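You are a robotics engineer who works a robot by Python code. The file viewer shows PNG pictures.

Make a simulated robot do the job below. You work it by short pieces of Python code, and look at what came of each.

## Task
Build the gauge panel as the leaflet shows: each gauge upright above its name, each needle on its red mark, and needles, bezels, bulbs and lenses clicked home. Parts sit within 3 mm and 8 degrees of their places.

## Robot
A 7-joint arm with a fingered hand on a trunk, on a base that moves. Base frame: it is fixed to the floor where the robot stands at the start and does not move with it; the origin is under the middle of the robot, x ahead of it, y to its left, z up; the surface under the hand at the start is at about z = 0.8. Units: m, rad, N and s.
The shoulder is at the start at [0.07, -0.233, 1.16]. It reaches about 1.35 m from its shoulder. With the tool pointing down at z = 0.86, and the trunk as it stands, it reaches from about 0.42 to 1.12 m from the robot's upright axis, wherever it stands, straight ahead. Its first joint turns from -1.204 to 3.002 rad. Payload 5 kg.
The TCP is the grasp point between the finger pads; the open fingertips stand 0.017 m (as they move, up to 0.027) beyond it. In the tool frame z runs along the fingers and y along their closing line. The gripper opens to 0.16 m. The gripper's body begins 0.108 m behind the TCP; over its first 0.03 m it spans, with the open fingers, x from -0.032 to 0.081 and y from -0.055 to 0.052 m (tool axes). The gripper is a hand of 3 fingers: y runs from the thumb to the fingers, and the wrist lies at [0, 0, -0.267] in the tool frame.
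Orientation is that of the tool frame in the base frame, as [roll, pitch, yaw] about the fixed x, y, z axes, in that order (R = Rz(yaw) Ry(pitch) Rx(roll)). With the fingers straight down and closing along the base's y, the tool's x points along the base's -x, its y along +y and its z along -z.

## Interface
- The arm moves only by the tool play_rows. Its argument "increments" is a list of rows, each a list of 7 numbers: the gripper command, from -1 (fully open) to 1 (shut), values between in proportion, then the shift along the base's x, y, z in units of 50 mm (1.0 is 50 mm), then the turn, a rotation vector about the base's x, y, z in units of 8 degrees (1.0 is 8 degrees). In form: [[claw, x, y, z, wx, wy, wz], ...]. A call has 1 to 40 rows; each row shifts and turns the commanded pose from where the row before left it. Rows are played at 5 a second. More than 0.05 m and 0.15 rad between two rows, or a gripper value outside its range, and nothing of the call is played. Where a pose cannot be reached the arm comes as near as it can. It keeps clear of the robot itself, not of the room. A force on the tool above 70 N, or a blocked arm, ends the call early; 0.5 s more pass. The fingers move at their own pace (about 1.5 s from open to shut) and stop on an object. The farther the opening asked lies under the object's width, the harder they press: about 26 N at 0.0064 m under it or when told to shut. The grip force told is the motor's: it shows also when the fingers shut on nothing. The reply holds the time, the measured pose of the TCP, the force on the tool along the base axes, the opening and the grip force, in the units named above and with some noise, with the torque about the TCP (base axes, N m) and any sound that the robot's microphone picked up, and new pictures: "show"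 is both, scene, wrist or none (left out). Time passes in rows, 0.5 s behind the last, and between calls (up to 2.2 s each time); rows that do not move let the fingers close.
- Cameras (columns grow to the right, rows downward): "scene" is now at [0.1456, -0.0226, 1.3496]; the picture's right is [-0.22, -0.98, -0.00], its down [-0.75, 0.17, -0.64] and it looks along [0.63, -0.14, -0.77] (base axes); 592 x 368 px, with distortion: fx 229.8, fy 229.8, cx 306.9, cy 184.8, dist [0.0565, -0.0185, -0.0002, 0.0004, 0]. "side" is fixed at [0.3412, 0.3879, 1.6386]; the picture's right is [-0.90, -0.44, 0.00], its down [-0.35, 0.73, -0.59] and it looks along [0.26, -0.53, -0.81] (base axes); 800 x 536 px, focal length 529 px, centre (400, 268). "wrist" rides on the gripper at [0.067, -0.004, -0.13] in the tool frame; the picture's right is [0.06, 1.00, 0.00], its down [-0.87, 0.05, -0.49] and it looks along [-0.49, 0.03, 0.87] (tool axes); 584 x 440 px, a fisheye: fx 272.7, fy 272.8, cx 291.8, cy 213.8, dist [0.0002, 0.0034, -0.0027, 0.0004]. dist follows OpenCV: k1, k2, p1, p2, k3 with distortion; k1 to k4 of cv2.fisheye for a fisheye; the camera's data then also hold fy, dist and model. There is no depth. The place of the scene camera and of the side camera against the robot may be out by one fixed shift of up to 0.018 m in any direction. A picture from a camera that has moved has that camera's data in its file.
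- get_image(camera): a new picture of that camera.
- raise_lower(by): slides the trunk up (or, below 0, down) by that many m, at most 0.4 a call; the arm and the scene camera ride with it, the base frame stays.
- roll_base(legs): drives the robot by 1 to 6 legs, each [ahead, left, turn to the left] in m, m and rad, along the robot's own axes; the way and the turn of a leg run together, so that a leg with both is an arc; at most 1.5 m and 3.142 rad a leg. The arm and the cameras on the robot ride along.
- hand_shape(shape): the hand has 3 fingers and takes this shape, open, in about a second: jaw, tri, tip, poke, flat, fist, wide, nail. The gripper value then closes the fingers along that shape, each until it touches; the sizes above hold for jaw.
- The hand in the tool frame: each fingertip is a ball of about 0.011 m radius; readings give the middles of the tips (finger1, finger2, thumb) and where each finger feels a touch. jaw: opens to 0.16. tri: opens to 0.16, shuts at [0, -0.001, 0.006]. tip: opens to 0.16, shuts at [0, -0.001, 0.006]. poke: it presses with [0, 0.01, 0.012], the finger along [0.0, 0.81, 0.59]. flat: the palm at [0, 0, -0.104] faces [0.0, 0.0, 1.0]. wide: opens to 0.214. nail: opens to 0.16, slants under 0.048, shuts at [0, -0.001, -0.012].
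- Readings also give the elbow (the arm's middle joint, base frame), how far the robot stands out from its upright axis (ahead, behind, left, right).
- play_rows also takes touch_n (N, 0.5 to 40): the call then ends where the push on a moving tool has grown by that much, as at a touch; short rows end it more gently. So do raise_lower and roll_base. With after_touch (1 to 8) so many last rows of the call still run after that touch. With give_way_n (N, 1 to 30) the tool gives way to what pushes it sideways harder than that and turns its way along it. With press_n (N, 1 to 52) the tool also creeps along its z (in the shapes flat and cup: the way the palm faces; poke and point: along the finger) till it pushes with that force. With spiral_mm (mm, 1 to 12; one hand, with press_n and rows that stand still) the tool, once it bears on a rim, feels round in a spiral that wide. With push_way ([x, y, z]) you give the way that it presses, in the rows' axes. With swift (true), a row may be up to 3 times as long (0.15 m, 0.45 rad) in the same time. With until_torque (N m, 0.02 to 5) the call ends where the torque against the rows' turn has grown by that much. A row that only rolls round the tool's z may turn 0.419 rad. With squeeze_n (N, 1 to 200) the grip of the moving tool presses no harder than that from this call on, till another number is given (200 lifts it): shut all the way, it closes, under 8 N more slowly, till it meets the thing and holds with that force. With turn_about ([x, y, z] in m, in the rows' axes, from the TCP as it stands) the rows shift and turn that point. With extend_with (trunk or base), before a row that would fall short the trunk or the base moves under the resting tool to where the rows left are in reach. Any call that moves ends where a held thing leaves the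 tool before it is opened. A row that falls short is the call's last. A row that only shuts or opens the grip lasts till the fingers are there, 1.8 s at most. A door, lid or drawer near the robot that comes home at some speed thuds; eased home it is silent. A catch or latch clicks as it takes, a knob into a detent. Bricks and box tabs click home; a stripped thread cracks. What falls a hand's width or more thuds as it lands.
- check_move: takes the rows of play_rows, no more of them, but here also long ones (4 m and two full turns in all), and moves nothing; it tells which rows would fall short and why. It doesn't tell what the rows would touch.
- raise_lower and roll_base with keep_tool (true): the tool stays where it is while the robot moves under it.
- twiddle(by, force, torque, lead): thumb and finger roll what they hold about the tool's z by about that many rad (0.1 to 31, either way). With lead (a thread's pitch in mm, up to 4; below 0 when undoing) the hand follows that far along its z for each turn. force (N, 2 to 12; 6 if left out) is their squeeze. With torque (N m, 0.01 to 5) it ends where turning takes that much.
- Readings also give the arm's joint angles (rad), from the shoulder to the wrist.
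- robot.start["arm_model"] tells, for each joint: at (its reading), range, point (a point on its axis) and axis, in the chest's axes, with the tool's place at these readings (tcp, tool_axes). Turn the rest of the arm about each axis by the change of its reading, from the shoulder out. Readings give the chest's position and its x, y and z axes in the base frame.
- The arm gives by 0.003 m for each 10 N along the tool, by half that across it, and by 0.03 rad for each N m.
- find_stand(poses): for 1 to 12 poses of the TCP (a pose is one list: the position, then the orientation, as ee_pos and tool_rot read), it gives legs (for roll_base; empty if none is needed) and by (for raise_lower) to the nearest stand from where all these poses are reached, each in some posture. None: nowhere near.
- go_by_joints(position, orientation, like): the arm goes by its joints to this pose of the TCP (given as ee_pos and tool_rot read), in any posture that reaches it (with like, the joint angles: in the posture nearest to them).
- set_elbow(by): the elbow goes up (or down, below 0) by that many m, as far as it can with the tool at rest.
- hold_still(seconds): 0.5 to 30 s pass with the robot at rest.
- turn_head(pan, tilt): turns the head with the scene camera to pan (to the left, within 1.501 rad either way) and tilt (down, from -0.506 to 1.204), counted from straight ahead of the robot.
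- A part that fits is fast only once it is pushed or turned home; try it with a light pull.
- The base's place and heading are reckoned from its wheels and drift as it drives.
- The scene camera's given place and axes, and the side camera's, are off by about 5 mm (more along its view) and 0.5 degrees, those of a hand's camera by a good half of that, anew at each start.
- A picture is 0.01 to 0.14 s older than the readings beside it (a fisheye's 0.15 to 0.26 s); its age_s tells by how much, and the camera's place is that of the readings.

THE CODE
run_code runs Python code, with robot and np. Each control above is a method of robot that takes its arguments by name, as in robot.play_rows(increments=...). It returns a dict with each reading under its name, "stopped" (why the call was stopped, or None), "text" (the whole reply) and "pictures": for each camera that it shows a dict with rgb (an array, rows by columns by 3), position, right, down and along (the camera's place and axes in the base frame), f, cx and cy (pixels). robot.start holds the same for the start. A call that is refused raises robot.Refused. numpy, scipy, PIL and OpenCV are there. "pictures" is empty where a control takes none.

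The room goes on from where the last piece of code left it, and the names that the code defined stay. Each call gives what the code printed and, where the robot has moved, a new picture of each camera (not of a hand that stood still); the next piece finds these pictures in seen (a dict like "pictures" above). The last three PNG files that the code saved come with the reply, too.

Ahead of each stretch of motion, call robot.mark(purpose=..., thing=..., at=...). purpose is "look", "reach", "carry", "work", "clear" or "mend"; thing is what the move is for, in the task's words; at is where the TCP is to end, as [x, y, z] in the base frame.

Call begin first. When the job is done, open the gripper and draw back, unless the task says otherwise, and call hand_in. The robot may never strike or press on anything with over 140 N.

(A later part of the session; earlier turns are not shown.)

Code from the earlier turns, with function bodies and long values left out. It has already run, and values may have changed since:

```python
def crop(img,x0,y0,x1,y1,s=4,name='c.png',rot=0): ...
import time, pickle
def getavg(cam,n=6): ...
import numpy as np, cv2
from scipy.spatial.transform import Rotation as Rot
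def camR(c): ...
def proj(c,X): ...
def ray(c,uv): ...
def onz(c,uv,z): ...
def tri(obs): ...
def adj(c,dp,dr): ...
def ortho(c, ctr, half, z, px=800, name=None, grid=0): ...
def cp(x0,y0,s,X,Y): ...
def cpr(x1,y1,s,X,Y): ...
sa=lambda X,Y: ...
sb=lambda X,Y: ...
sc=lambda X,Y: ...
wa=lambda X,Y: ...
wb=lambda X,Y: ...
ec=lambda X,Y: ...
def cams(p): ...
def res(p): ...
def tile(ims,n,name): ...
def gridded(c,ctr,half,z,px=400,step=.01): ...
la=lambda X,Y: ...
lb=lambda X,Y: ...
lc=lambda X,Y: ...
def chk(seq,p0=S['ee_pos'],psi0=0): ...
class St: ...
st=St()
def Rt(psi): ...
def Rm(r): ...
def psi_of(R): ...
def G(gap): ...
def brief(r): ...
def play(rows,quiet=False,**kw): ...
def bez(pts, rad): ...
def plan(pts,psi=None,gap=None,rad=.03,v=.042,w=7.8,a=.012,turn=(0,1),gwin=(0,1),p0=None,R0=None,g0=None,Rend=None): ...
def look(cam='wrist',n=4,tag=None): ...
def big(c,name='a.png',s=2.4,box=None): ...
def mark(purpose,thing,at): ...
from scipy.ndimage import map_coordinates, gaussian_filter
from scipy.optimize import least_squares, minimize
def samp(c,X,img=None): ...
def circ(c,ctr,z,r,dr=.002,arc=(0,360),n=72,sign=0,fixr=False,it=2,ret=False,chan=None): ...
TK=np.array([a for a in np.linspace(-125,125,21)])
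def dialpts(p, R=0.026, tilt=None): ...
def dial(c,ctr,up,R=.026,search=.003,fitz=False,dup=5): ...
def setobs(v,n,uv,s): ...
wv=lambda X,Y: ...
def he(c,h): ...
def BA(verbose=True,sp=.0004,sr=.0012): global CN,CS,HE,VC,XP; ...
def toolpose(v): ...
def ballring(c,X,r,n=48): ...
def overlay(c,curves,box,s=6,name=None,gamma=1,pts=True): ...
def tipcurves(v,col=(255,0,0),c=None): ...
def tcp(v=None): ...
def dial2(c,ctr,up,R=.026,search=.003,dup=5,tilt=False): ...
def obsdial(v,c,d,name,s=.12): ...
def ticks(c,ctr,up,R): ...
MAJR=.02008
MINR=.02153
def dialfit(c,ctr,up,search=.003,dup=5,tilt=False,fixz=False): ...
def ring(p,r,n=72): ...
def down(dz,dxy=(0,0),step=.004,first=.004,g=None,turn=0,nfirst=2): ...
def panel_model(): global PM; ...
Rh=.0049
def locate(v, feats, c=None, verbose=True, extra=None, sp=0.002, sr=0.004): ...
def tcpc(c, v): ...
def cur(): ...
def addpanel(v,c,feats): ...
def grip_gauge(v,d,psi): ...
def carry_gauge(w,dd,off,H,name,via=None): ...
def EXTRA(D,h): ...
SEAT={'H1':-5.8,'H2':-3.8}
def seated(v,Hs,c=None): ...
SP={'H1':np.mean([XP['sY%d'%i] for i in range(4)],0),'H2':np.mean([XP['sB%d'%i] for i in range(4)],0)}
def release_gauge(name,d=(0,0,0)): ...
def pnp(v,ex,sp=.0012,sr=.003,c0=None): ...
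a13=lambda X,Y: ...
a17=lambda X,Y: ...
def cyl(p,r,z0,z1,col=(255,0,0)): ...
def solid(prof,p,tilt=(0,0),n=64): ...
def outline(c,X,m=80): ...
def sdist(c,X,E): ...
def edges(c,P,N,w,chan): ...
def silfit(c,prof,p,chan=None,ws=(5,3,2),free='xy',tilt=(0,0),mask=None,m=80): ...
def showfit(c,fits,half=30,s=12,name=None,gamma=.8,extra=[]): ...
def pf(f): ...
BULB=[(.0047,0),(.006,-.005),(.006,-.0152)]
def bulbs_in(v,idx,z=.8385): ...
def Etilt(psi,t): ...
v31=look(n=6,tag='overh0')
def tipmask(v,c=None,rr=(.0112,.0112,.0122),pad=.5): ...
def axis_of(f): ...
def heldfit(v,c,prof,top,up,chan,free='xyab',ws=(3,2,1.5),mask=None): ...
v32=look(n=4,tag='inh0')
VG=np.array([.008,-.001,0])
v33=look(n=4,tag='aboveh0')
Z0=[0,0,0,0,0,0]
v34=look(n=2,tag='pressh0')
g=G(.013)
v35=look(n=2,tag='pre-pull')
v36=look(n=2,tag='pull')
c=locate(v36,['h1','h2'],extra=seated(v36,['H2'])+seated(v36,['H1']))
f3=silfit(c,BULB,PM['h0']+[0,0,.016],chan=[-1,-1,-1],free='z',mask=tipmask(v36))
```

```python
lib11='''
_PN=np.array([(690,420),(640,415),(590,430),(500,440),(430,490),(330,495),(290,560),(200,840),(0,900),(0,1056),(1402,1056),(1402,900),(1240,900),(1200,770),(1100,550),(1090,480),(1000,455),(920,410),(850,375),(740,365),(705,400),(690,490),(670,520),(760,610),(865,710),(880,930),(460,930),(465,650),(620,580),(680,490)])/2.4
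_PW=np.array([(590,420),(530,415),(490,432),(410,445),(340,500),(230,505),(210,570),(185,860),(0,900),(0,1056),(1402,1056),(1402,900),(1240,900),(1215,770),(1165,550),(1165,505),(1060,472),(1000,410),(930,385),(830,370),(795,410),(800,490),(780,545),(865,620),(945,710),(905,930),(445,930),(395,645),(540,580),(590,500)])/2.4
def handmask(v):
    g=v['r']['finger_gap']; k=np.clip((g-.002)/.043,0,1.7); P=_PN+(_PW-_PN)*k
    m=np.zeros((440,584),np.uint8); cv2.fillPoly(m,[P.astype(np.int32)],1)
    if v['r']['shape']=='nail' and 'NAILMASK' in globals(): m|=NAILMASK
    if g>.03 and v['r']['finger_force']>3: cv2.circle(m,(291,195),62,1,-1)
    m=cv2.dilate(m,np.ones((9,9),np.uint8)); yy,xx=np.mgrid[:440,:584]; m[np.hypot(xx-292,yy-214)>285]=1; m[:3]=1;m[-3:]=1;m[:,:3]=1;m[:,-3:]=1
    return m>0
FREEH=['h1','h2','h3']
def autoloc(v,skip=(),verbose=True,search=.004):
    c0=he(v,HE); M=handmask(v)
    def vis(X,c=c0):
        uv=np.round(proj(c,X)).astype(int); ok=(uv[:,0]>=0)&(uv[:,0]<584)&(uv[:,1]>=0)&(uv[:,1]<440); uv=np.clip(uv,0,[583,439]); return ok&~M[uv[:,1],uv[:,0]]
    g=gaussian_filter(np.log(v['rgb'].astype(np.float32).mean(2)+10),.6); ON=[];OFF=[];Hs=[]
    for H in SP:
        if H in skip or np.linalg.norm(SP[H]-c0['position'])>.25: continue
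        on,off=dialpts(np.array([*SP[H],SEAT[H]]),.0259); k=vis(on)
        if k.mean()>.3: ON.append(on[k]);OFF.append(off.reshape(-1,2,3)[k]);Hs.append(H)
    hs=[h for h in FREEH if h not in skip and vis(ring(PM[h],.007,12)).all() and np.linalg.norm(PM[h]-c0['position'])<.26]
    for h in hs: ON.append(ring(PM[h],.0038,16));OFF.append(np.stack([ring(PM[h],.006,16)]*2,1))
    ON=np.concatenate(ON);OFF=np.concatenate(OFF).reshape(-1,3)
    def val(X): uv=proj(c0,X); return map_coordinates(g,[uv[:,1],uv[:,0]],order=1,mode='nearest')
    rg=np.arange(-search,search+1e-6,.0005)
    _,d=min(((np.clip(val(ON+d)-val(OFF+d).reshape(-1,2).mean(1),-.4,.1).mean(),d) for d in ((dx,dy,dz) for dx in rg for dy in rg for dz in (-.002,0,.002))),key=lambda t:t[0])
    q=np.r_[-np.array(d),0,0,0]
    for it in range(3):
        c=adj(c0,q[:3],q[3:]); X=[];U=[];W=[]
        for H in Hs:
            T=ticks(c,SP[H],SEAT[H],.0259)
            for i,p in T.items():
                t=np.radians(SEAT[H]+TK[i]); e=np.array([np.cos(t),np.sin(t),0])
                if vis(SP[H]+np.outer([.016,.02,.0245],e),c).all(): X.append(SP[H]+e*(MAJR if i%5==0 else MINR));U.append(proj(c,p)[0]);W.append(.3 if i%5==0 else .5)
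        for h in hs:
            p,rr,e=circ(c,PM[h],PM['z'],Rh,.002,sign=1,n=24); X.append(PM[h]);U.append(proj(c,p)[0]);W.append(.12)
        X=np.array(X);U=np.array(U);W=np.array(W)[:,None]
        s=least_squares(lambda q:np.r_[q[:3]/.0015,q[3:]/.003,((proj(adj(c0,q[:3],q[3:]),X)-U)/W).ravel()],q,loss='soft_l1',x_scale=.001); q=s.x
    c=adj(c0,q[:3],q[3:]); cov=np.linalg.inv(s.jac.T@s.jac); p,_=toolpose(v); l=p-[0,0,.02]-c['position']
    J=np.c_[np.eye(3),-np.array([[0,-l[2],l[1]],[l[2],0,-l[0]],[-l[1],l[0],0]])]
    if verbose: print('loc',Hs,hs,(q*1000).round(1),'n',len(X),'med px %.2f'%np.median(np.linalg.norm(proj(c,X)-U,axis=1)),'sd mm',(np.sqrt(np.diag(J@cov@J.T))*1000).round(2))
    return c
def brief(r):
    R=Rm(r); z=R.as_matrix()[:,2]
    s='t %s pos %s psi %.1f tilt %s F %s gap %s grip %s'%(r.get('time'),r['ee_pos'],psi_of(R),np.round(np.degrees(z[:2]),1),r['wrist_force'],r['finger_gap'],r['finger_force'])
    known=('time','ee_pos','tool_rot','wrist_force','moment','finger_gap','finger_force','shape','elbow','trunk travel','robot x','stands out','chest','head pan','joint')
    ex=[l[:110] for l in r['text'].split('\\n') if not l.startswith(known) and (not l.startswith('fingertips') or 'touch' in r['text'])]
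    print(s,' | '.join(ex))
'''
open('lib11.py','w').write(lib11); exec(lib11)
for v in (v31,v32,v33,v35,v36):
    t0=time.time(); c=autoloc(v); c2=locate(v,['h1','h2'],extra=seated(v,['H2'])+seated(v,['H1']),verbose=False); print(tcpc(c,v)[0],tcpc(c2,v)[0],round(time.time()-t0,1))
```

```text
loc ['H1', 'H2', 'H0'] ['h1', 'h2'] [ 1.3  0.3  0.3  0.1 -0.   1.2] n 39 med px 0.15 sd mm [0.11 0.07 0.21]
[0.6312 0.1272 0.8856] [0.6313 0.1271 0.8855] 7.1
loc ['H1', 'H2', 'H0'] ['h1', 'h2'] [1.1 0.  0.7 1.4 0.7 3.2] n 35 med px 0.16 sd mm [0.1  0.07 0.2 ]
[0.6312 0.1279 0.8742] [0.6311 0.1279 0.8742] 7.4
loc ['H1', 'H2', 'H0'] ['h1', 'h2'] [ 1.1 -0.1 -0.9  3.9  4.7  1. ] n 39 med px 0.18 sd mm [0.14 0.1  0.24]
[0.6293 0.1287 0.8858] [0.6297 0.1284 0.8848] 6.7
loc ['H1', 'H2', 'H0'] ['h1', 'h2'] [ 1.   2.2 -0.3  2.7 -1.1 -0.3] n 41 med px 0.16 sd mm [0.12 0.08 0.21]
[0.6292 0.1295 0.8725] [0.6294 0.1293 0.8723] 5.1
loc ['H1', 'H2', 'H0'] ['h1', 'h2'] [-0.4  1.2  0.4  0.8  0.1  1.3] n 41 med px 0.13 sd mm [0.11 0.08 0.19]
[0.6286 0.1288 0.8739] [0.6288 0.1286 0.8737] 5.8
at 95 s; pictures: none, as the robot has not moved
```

```python
PIN=np.array([.008,.0003,0])
BT=[np.array([.5462,-.3228,.8385]),np.array([.5427,-.3627,.8385]),np.array([.5390,-.4024,.8385]),np.array([.5354,-.4421,.8385])]
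def let_go(name,gap=.016,up=.012):
    p=cur(); mark('clear',name,p+[0,0,up]); g=G(gap)
    play([[g,*Z0],[g,0,0,up*.3/.05,0,0,0],[g,0,0,up*.7/.05,0,0,0]],quiet=True)
def reach_bulb(i,psi):
    p0=cur(); tgt=BT[i]-Rt(psi).apply(PIN); tgt[2]=.866
    rows=plan([[p0[0],p0[1]-.003,.905],[tgt[0],tgt[1]+.003,.9],tgt],psi=psi,gap=.016,rad=.02,p0=p0,turn=(.012,-.012))
    mark('reach','bulb',[tgt[0],tgt[1],.843]); play(rows)
    return see_bulb(i,list(range(i,4)))
def see_bulb(i,idx,show=True):
    v=look(tag='bulb%d'%i); c=he(v,HE); p_,R_=toolpose(v); mk=tipmask(v)
    F=[silfit(c,BULB,BT[k]+[.0005,0,0],chan=[1,0,-1.2],free='xy',ws=(6,3,2),mask=mk) for k in idx]
    for k,f in zip(idx,F): print(k,(f['p']-BT[k]).round(4),f['med'],f['n'])
    f=F[idx.index(i)]; off=R_.T@(f['p']-p_); print('tcp',p_,'in tool',off)
    if show: showfit(c,[f],50,7,'a.png',.7,extra=tipcurves(v))
    return v,f,off
let_go('bulb')
v,f,off=reach_bulb(1,-65)
```

```text
t 101.2 pos [0.5452, -0.3697, 0.8645] psi -65.2 tilt [-0.4  0. ] F [-0.9, -0.5, 0.4] gap 0.0153 grip 0.1 
1 [-0.0007 -0.0007  0.    ] 0.16 80
2 [-0.0004 -0.0003  0.    ] 0.15 23
3 [-0.0008 -0.0006  0.    ] 0.2 57
tcp [ 0.5469 -0.3708  0.8638] in tool [ 0.0088 -0.0012  0.0253]
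at 101 s; pictures: scene, wrist, side, a.png
```

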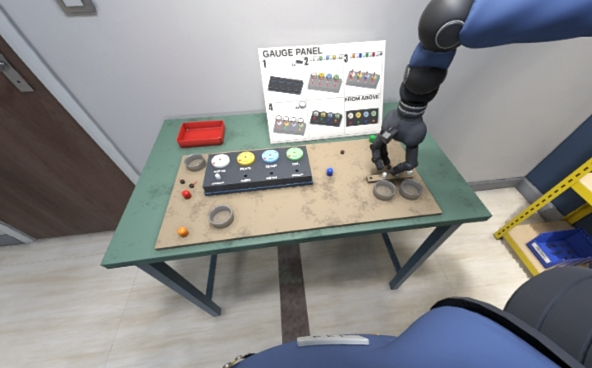

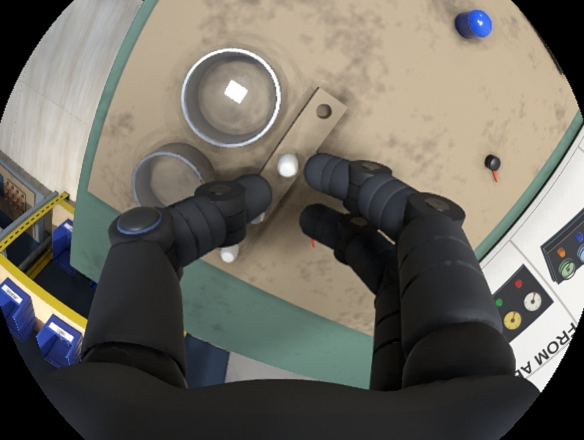

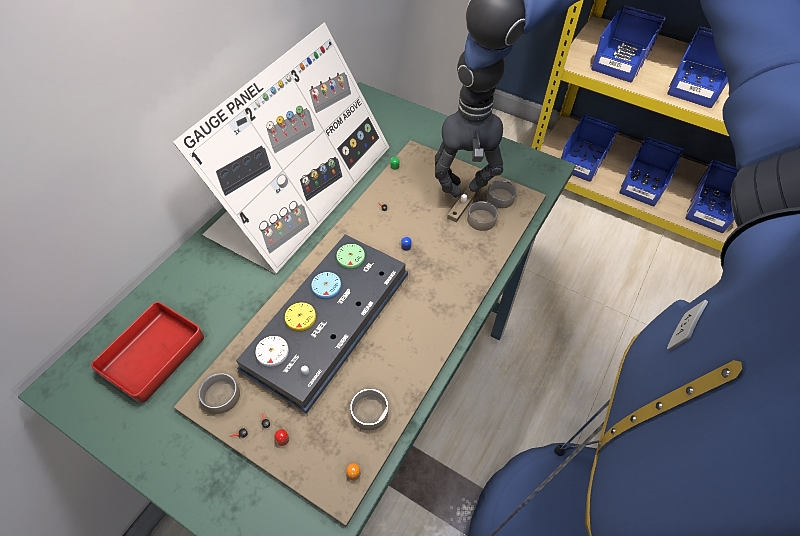

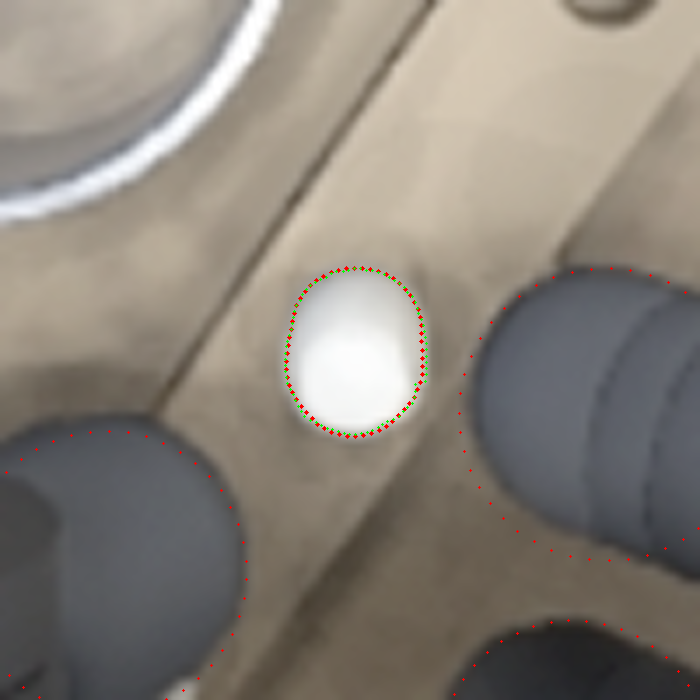

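```python
def pick_bulb(i,v,off):
    psi=psi_of(Rm(st.r)); z=cur()[2]; e=(Rt(psi).apply([*(off-PIN)[:2],0]))[:2]
    r=play(down(z-.8428,e,step=.005,first=.008),touch_n=2.5)
    v,f,off=see_bulb(i,[i],show=False); d=(off-PIN)[:2]
    if np.abs(d).max()>.002: print('off too large'); return None
    e=Rt(psi).apply([*d,0]) if np.abs(d).max()>.0008 else np.zeros(3)
    rows=([[G(.011),e[0]/.05,e[1]/.05,0,0,0,0]] if e.any() else [])+[[1,*Z0],[1,*Z0]]
    r=play(rows,squeeze_n=5)
    w=look(tag='heldbulb'); c=he(w,HE)
    f2=heldfit(w,c,BULB,off+[0,.001,0],[0,.08,-1],[1,0,-1.2]); showfit(c,[f2],25,14,'a.png',.7)
    return f2
def carry_bulb(f2,h,psi):
    lean=np.degrees(f2['u_t'][1]); E=Etilt(psi,np.clip(lean-2.5,0,8)); Rg=Rot.from_rotvec(E)*Rt(psi)
    tipt=f2['top_t']-f2['u_t']*.025; tgt=PM[h]+[0,0,.005]-Rg.apply(tipt); p0=cur()
    rows=[[1,0,0,dz/.05,0,0,0] for dz in (.002,.005,.008)]
    rows+=plan([[p0[0],p0[1]+.005,.905],[tgt[0],tgt[1]-.005,.905],tgt],psi=psi,Rend=E,rad=.018,p0=p0+[0,0,.015],turn=(.01,-.008))
    mark('carry','bulb',tgt-[0,0,.013]); play(rows)
    return see_held_bulb(f2,h)
def see_held_bulb(f2,h):
    v=look(tag='over'+h); c=autoloc(v,skip=[h])
    f=heldfit(v,c,BULB,f2['top_t'],f2['u_t'],[-1,-1,-1]); u=axis_of(f); f['tip']=f['p']-u*.025-PM[h]; f['top']=f['p']-PM[h]; print('tip-hole',f['tip'],'top',f['top'])
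    showfit(c,[f],25,14,'b.png',.5,extra=[(ring(PM[h],Rh,30),(0,255,255))]); return f
f2=pick_bulb(1,v,off)
```

```text
t 102.7 pos [0.5433, -0.37, 0.842] psi -65.1 tilt [-0.5  0. ] F [-0.5, -0.7, 0.2] gap 0.0153 grip 0.1 
1 [-0.002  -0.0002  0.    ] 0.2 80
tcp [ 0.5434 -0.3711  0.8422] in tool [0.0085 0.0011 0.0038]
t 103.9 pos [0.5432, -0.3701, 0.8421] psi -65.1 tilt [-0.4  0. ] F [-0.7, -0.2, -0.3] gap 0.0033 grip 2.7 mean force: [-0.05, -0.14, -0.12] | fingertips: [[0.0155, 0.0136, 0.006], [-0.0148, 0.0089, 0.0058], [-0.0006, -0.0132, 0.005]] | touch: [[0.0115, 0.0061, 0.0073], -, [0.005, -0.0049, 0.0072]]
top in tool [0.008  0.0007 0.0038] lean in tool [ 1.3 -1.1] lean in base [-1.1  0.7] med 0.07 n 57
at 104 s; pictures: scene, wrist, side, a.png
```

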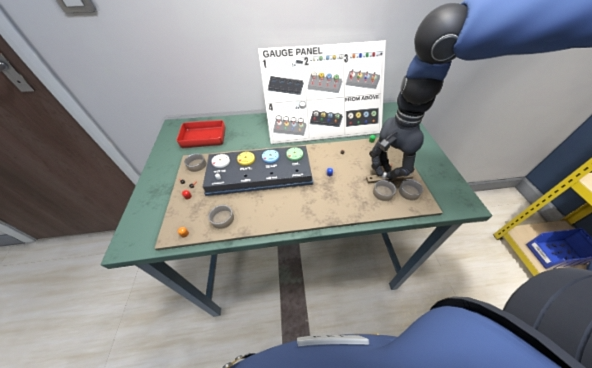

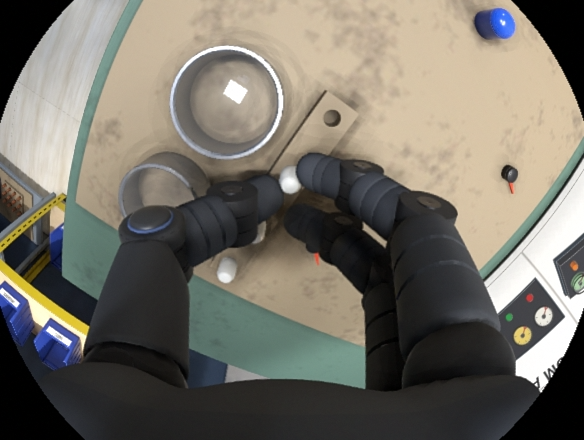

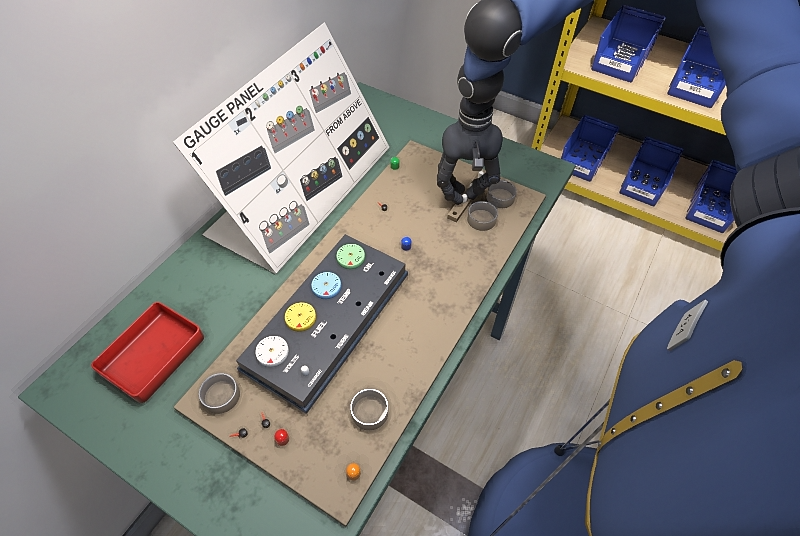

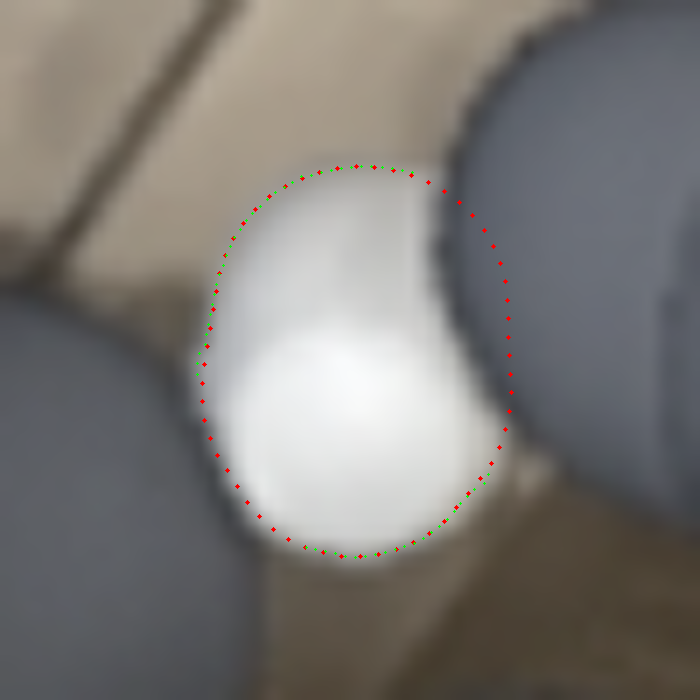

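```python
f=carry_bulb(f2,'h1',15)
```

```text
t 107.9 pos [0.6248, 0.0515, 0.8874] psi 15.0 tilt [-0.1  0.3] F [-0.2, 0.8, 0.2] gap 0.0014 grip 4.9 fingertips: [[0.0149, 0.0132, 0.0069], [-0.015, 0.0055, 0.0051], [-0.0006, -0.0132, 0.005]] | touch: [[0.0113, 0.0062, 0.007], -, [0.0055, -0.0044, 0.0073]]
loc ['H1', 'H0', 'H3'] ['h2', 'h3'] [0.3 0.  1.1 2.5 6.7 0.9] n 46 med px 0.20 sd mm [0.1  0.11 0.19]
top in tool [0.0078 0.0006 0.0038] lean in tool [-1.6 -2.4] lean in base [ 2.7 -2.2] med 0.12 n 55
tip-hole [0.0013 0.0028 0.0068] top [0.0024 0.0018 0.0318]
at 108 s; pictures: scene, wrist, side, b.png
```

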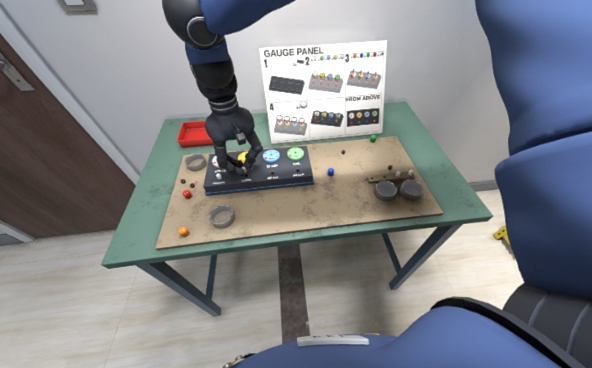

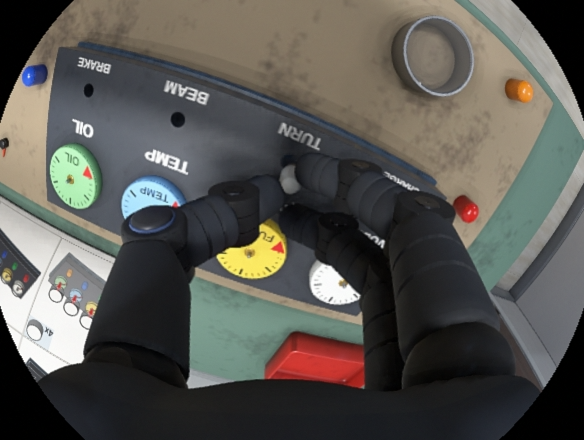

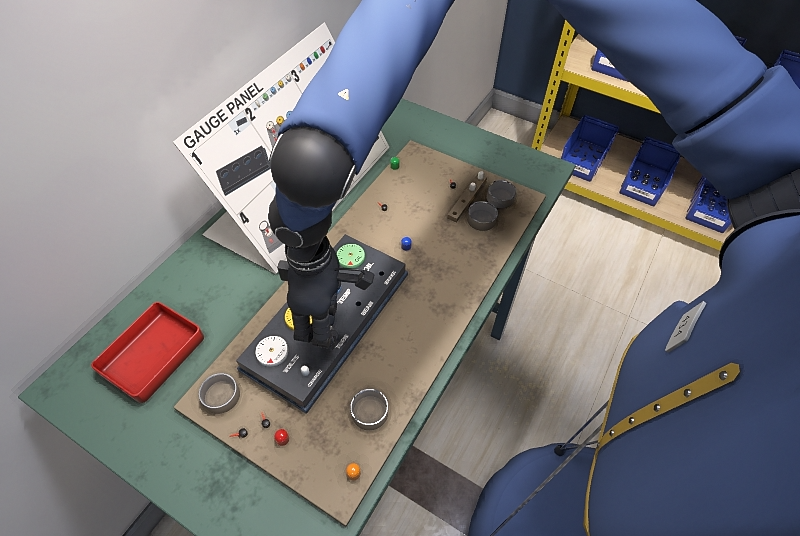

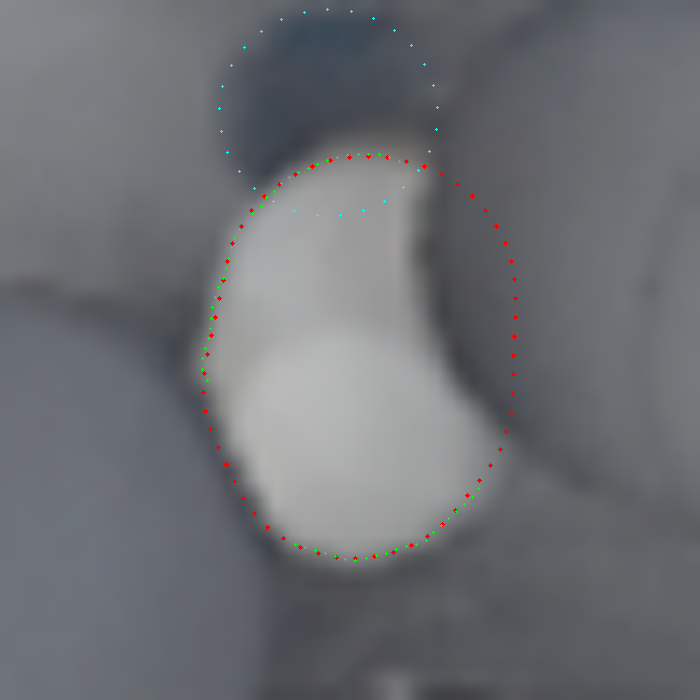

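```python
def insert_bulb(f,h):
    e=-(.65*f['tip']+.35*f['top'])[:2]; mark('work','bulb',f['tcp']+[*e,-(f['top'][2]-.0165)])
    r=play(down(f['top'][2]-.0160,e,step=.0025,first=.004),touch_n=2.5)
    return see_held_bulb(f,h),r
def press_bulb(f,h):
    psi=psi_of(Rm(st.r)); p0=f['tcp']; tgt=PM[h]-Rt(psi).apply(VG); tgt[2]=.8850; g=G(.012)
    rows=[[g,0,0,.0005/.05,0,0,0]]+plan([tgt],psi=psi,v=.006,a=.006,w=3,p0=p0+[0,0,.0005],g0=g)+[[1,*Z0]]
    play(rows,squeeze_n=12,quiet=True)
    r=play([[1,*Z0]]*7,press_n=12); return 'snap' in r['text']
def pull_bulb(h):
    g=G(.012)
    r=play([[1,0,0,.003/.05,0,0,0],[g,*Z0],[g,0,0,-.0035/.05,0,0,0],[g,0,0,-.003/.05,0,0,0]],touch_n=6)
    r=play([[1,*Z0],[1,0,0,.001/.05,0,0,0],[1,0,0,.0012/.05,0,0,0],[1,*Z0],[1,*Z0],[1,*Z0]],squeeze_n=7)
    v=look(n=2,tag='pull'); c=autoloc(v,skip=[h])
    f3=silfit(c,BULB,PM[h]+[0,0,.016],chan=[-1,-1,-1],free='z',mask=tipmask(v)); print('height',f3['p'][2]-PM['z'],tcpc(c,v)[0]); return f3['p'][2]-PM['z'],r
f,r=insert_bulb(f,'h1')
if f['top'][2]<.0205 and np.linalg.norm(f['top'][:2])<.002:
    FREEH.remove('h1')
    if press_bulb(f,'h1'): pull_bulb('h1')
```

```text
t 110.1 pos [0.6221, 0.0503, 0.8732] psi 15.0 tilt [-0.1  0.2] F [-0.3, -1.9, 1.3] gap 0.0014 grip 4.8 fingertips: [[0.0153, 0.0131, 0.0069], [-0.015, 0.0055, 0.0051], [-0.0001, -0.012, 0.0045]] | touch: [[0.0108, 0.0065, 0.0083], -, [0.0033, -0.0054, 0.0075]] | heard: snap | stopped in row 7: the force on the tool changed by as much as was asked; the commanded pose now lies on the ro
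loc ['H1', 'H0', 'H3'] ['h2', 'h3'] [ 0.9 -0.4  0.6  2.5  3.2  0.6] n 46 med px 0.23 sd mm [0.09 0.09 0.17]
top in tool [0.008  0.0014 0.0038] lean in tool [0.7 2.8] lean in base [-1.1  2.1] med 0.11 n 50
tip-hole [-0.0001 -0.0005 -0.0084] top [-0.0006  0.0005  0.0166]
t 114.5 pos [0.6221, 0.0513, 0.8812] psi 14.9 tilt [ 0.1 -0.2] F [-0.6, -0.1, 11.7] gap 0.0001 grip 11.9 mean force: [-0.59, 0.57, 8.7] | fingertips: [[0.0152, 0.0082, 0.006], [-0.015, 0.0055, 0.0051], [0.0, -0.0051, 0.0031]] | touch: [[0.0092, 0.0053, 0.0146], -, [0.0021, -0.0018, 0.0112]]
at 115 s; pictures: scene, wrist, side, b.png
```

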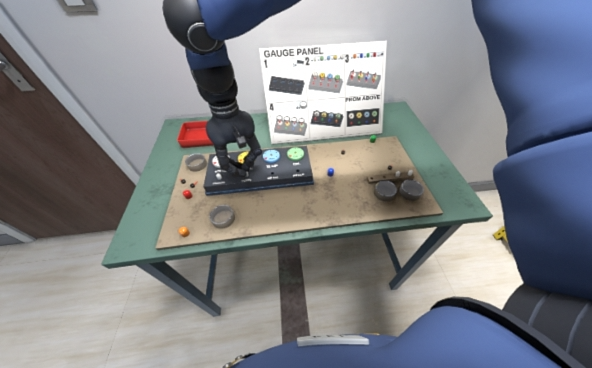

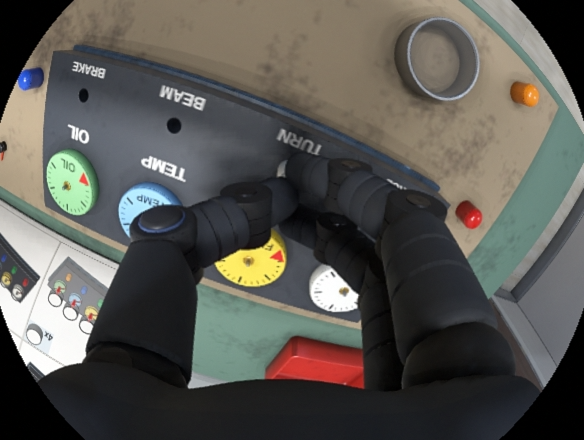

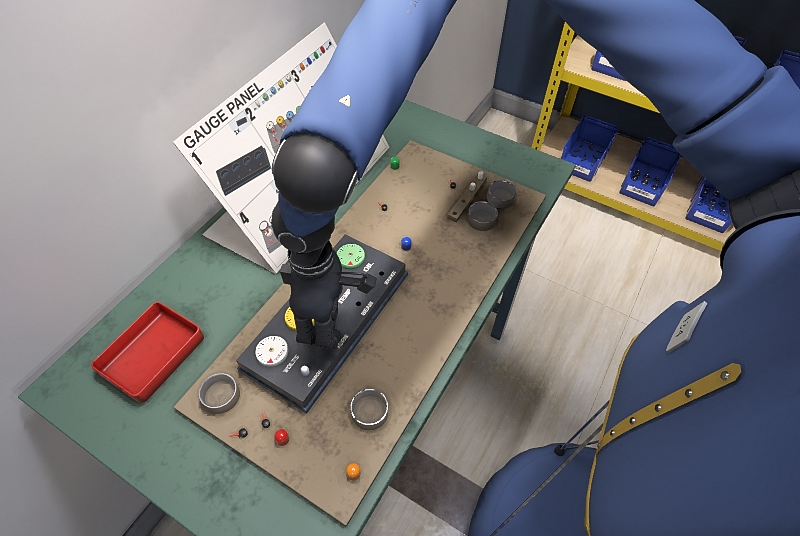

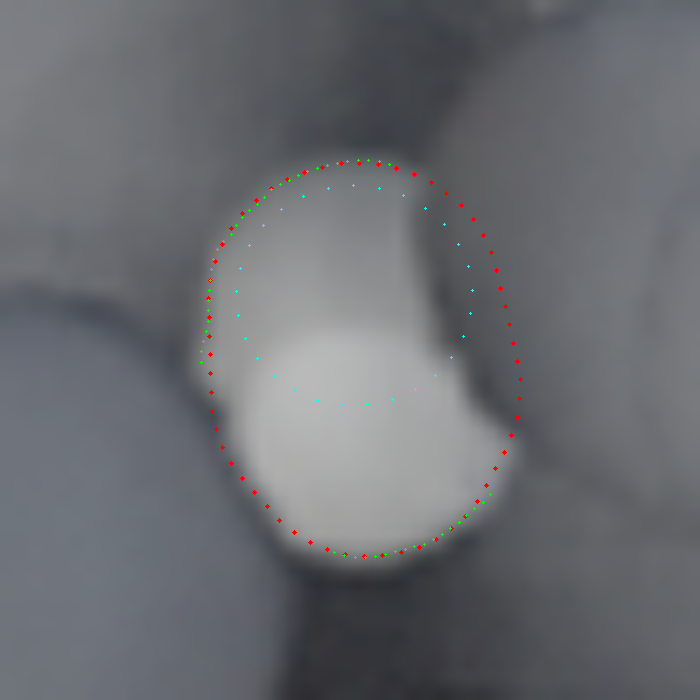

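```python
import re
def meanF(r):
    m=re.search(r'mean force: \[(.*?)\]',r['text']); return np.array([float(x) for x in m.group(1).split(',')]) if m else None
hgt,r=pull_bulb('h1')
if hgt<.0168 and meanF(r)[2]<-.6:
    let_go('bulb'); v,f,off=reach_bulb(2,25)
```

```text
t 116.3 pos [0.6223, 0.0518, 0.8742] psi 14.9 tilt [-0.  -0.1] F [-0.1, 0.3, -1.0] gap 0.0128 grip 0.2 
t 118.2 pos [0.623, 0.0509, 0.8746] psi 14.9 tilt [-0.  -0.1] F [-0.1, -1.0, -0.6] gap 0.0016 grip 4.2 mean force: [-0.64, -0.8, -1.27] | fingertips: [[0.0151, 0.0131, 0.0073], [-0.0153, 0.0069, 0.005], [-0.0007, -0.0131, 0.005]] | touch: [[0.0108, 0.0058, 0.0093], -, [0.005, -0.0047, 0.0097]]
loc ['H1', 'H0', 'H3'] ['h2', 'h3'] [ 1.6 -0.1 -0.7  2.6  2.7 -1.4] n 48 med px 0.21 sd mm [0.08 0.09 0.17]
height 0.015692687416658413 [0.624  0.0521 0.8745]
t 123.7 pos [0.5451, -0.3995, 0.8642] psi 24.8 tilt [-0.1  0.3] F [0.1, 0.5, -0.7] gap 0.0157 grip 0.1 
2 [0.001  0.0005 0.    ] 0.24 80
3 [ 0.001  -0.0004  0.    ] 0.12 80
tcp [ 0.5464 -0.3996  0.8656] in tool [0.0069 0.0005 0.0271]
at 124 s; pictures: scene, wrist, side, a.png
```

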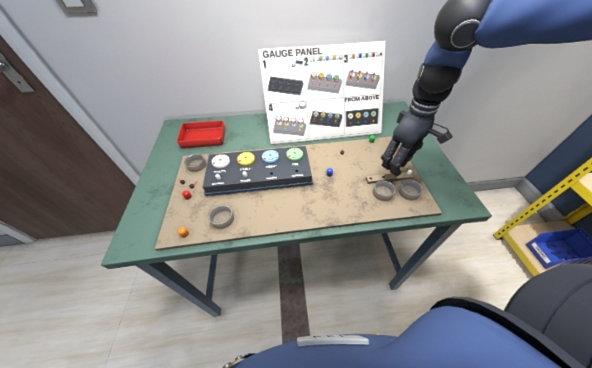

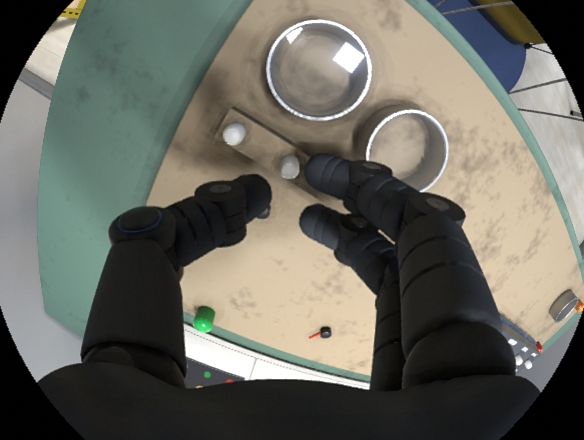

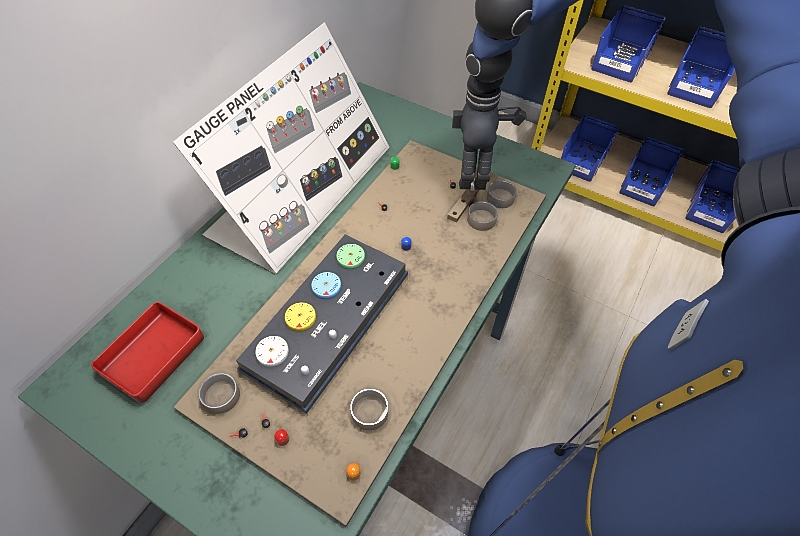

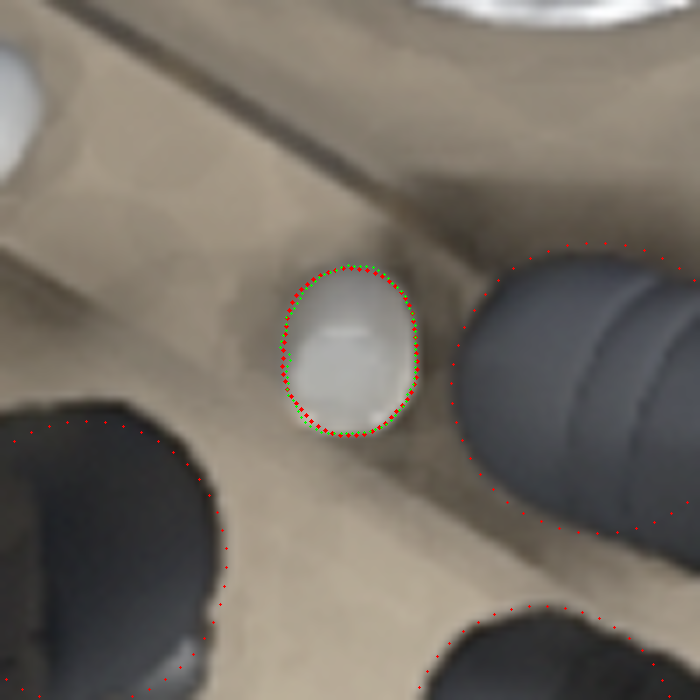

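```python
PIN=np.array([.008,.0006,0])
f2=pick_bulb(2,v,off)
if f2 is not None and st.r['finger_force']>2 and .001<st.r['finger_gap']<.006 and np.abs(f2['u_t'][:2]).max()<.2:
    f=carry_bulb(f2,'h2',25)
```

```text
t 125.2 pos [0.5457, -0.3979, 0.8426] psi 25.0 tilt [-0.2  0.3] F [-0.7, 0.0, 0.8] gap 0.0159 grip 0.2 
2 [ 0.0004 -0.0024  0.    ] 0.21 80
tcp [ 0.5486 -0.3996  0.8415] in tool [ 0.0105 -0.0008  0.003 ]
off too large
at 125 s; pictures: scene, wrist, side
```

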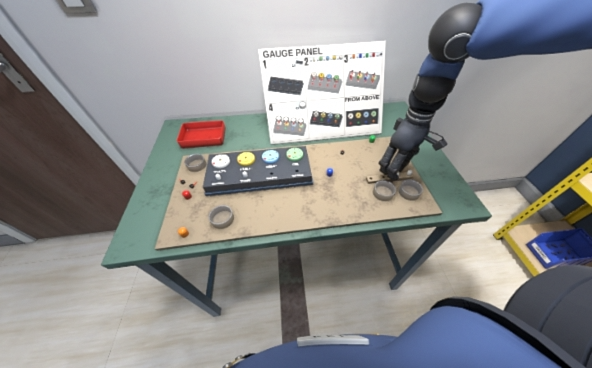

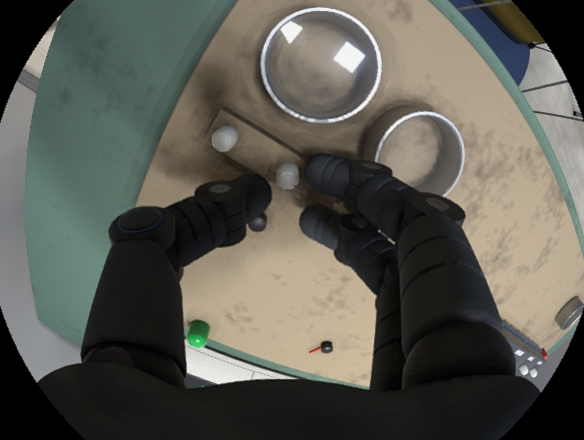

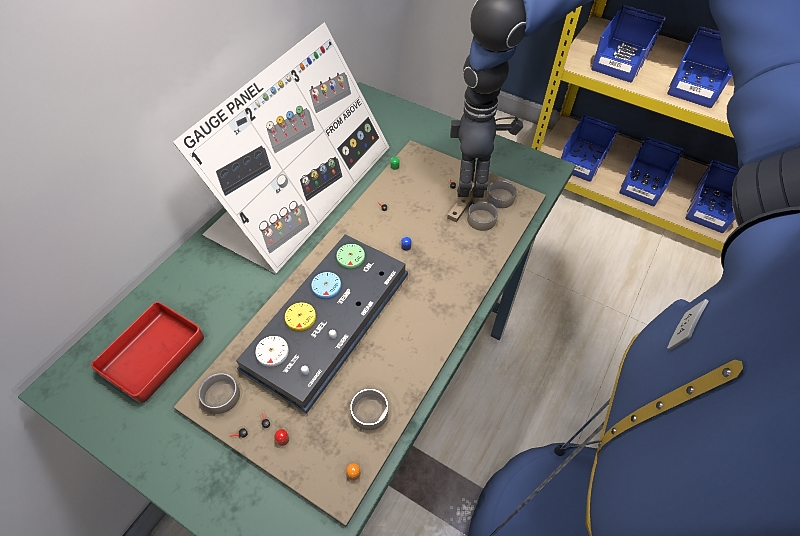

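```python
def pinch_bulb(i):
    psi=psi_of(Rm(st.r))
    for k in range(2):
        v,f,off=see_bulb(i,[i],show=False); zt_=cur()[2]-.8385; off=off+np.array([-.42,0,1])*(zt_-off[2]); d=(off-PIN)[:2]; print('d',d)
        if np.abs(d).max()<=.0008: break
        e=Rt(psi).apply([*d,0]); play([[G(.011),e[0]/.05,e[1]/.05,0,0,0,0]],quiet=True)
        if np.abs(d).max()<.0015: off=np.array([*PIN[:2],off[2]]); break
    r=play([[1,*Z0],[1,*Z0]],squeeze_n=5)
    w=look(tag='heldbulb'); c=he(w,HE)
    f2=heldfit(w,c,BULB,off,[0,.02,-1],[1,0,-1.2]); showfit(c,[f2],25,14,'a.png',.7)
    f2['ok']=st.r['finger_force']>2 and .0008<st.r['finger_gap']<.006 and np.abs(f2['u_t'][:2]).max()<.2
    return f2
f2=pinch_bulb(2)
if f2['ok']: f=carry_bulb(f2,'h2',25)
```

```text
2 [ 0.0004 -0.0023  0.    ] 0.29 80
tcp [ 0.5486 -0.3996  0.8415] in tool [ 0.0105 -0.0008  0.003 ]
d [ 0.0023 -0.0014]
2 [ 0.0002 -0.0003  0.    ] 0.38 48
tcp [ 0.546  -0.4002  0.8431] in tool [0.0073 0.0006 0.0046]
d [-0.0008  0.    ]
t 126.7 pos [0.5455, -0.3995, 0.8435] psi 24.9 tilt [-0.1  0.3] F [0.3, -0.9, 1.2] gap 0.0053 grip 4.3 mean force: [0.27, -0.09, 0.64] | fingertips: [[0.0151, 0.0162, 0.0065], [-0.0154, 0.0095, 0.007], [-0.0006, -0.0159, 0.0047]] | touch: [-, -, [0.0063, -0.0169, 0.019]]
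top in tool [0.0079 0.002  0.0047] lean in tool [3.4 3.5] lean in base [-4.4  1.5] med 0.26 n 85
t 130.6 pos [0.6152, -0.025, 0.8858] psi 25.2 tilt [-0.5  0.5] F [-0.1, -0.5, -0.4] gap 0.0045 grip 5.0 fingertips: [[0.015, 0.0142, 0.0055], [-0.0152, 0.0069, 0.0054], [-0.0005, -0.0117, 0.0037]] | touch: [[0.0107, 0.0077, 0.0078], -, [0.0044, -0.0026, 0.0061]]
loc ['H1', 'H2', 'H3'] ['h3'] [-0.8 -0.2 -0.1  2.1  1.8  0.9] n 36 med px 0.22 sd mm [0.09 0.12 0.24]
top in tool [0.0068 0.0022 0.0047] lean in tool [-0.1  5.4] lean in base [-1.5  4.3] med 0.17 n 55
tip-hole [ 0.     -0.0012  0.0036] top [-0.0006  0.0007  0.0285]
at 131 s; pictures: scene, wrist, side, a.png, b.png
```

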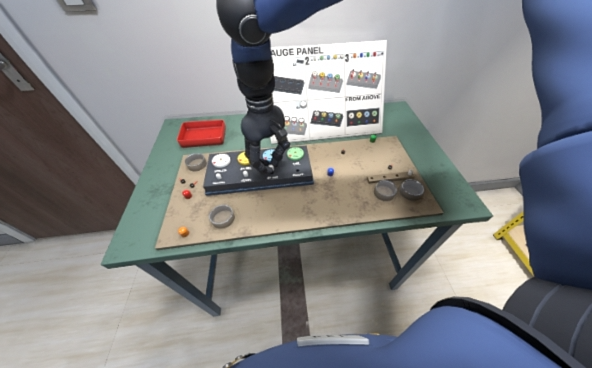

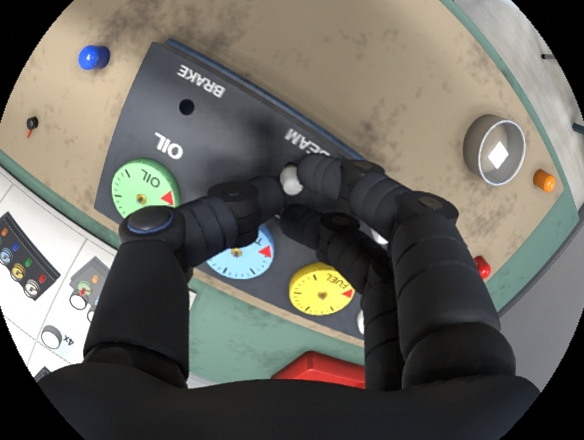

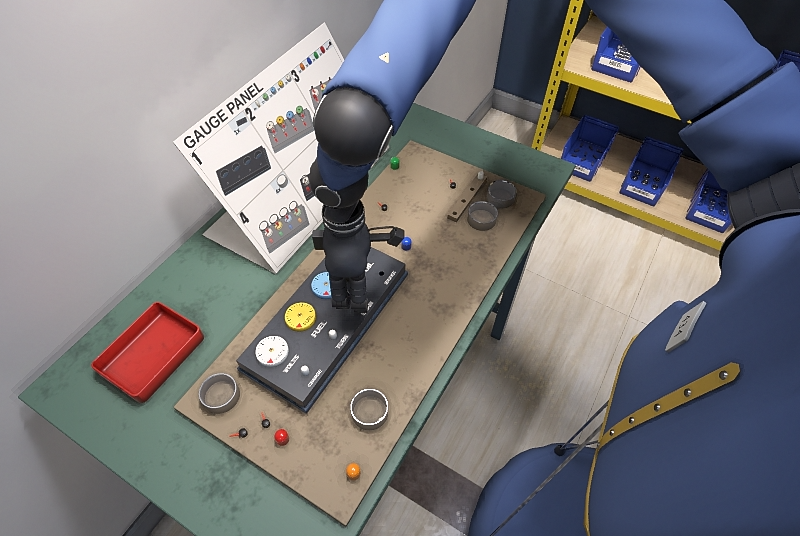

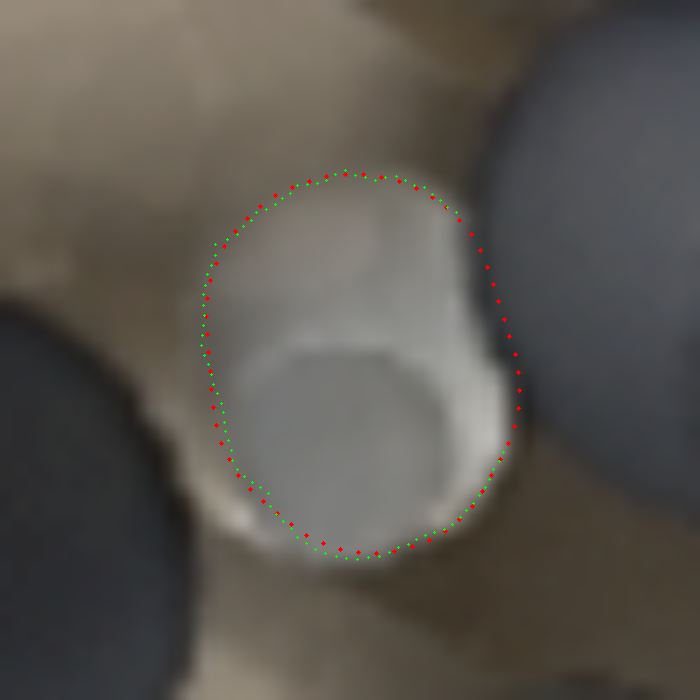

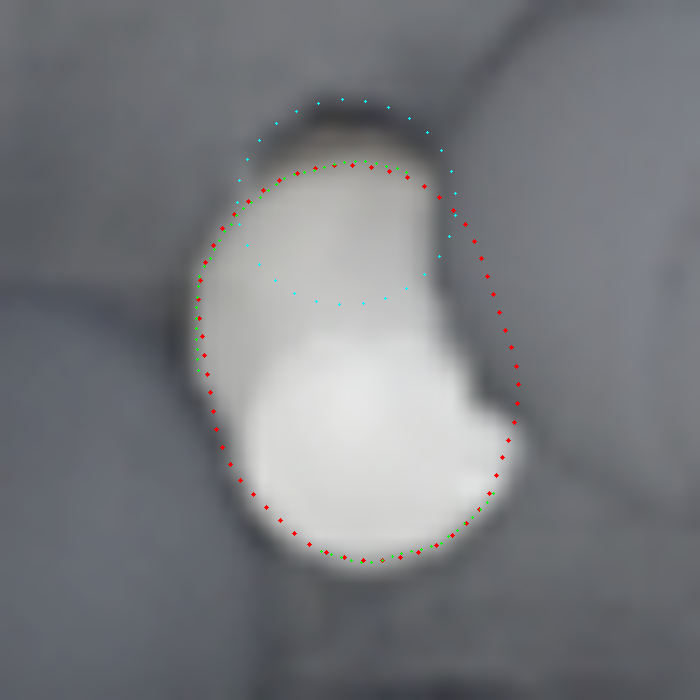

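```python
def pull_now(h):
    r=play([[1,0,0,.0013/.05,0,0,0],[1,0,0,.0013/.05,0,0,0],[1,*Z0],[1,*Z0],[1,*Z0]])
    v=look(n=2,tag='pull'); c=autoloc(v,skip=[h])
    f3=silfit(c,BULB,PM[h]+[0,0,.016],chan=[-1,-1,-1],free='z',mask=tipmask(v)); print('height',f3['p'][2]-PM['z'],tcpc(c,v)[0]); return f3['p'][2]-PM['z'],r
def seat_bulb(f,h):
    f,r=insert_bulb(f,h)
    if f['top'][2]<.0205 and np.linalg.norm(f['top'][:2])<.002:
        FREEH.remove(h)
        if 'snap' in r['text']: hgt,r=pull_now(h)
        elif press_bulb(f,h): hgt,r=pull_bulb(h)
        else: return False
        return hgt<.0168 and meanF(r)[2]<-.6
    return False
ok=seat_bulb(f,'h2'); print(ok)
if ok: let_go('bulb'); v,f,off=reach_bulb(3,5)
```

```text
t 132.2 pos [0.6147, -0.0242, 0.8741] psi 25.2 tilt [-0.4  0.5] F [0.4, -0.8, 0.5] gap 0.0045 grip 5.0 fingertips: [[0.015, 0.0142, 0.0055], [-0.0152, 0.0069, 0.0054], [-0.0003, -0.0131, 0.0038]] | touch: [[0.0101, 0.0072, 0.0065], -, [0.0035, -0.0037, 0.006]]
loc ['H1', 'H2', 'H3'] ['h3'] [ 1.3 -0.6  0.8  2.2 -0.6  1.2] n 37 med px 0.26 sd mm [0.09 0.11 0.21]
top in tool [0.0068 0.0019 0.0047] lean in tool [-1.   4.7] lean in base [-0.5  3.9] med 0.14 n 62
tip-hole [ 0.0009 -0.0005 -0.008 ] top [0.0006 0.0013 0.0169]
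t 136.6 pos [0.6135, -0.0223, 0.8815] psi 25.3 tilt [-0.2  0.1] F [-3.2, -1.8, 10.7] gap 0.0001 grip 11.3 mean force: [-2.23, -0.37, 8.58] | fingertips: [[0.0154, 0.0051, 0.0057], [-0.0143, 0.0039, 0.0051], [-0.0002, -0.0071, 0.0023]] | touch: [[0.0082, 0.0035, 0.0159], -, [0.0026, -0.0036, 0.0118]] | heard: snap
t 137.6 pos [0.614, -0.0219, 0.8816] psi 25.3 tilt [-0.2  0.1] F [0.1, -0.5, -0.3] gap 0.0115 grip 0.1 stopped in row 2: the force on the tool changed by as much as was asked; the commanded pose now lies on the ro
t 139.5 pos [0.6135, -0.0214, 0.8852] psi 25.3 tilt [-0.2  0.1] F [0.8, 0.4, 0.3] gap 0.0003 grip 5.5 mean force: [0.23, -0.25, 0.04] | heard: pop
loc ['H1', 'H2', 'H3'] ['h3'] [0.5 0.1 0.1 2.3 0.  2.3] n 36 med px 0.22 sd mm [0.09 0.12 0.21]
height 0.016193560038151533 [ 0.6147 -0.0217  0.8844]
False
at 140 s; pictures: scene, wrist, side, b.png
```

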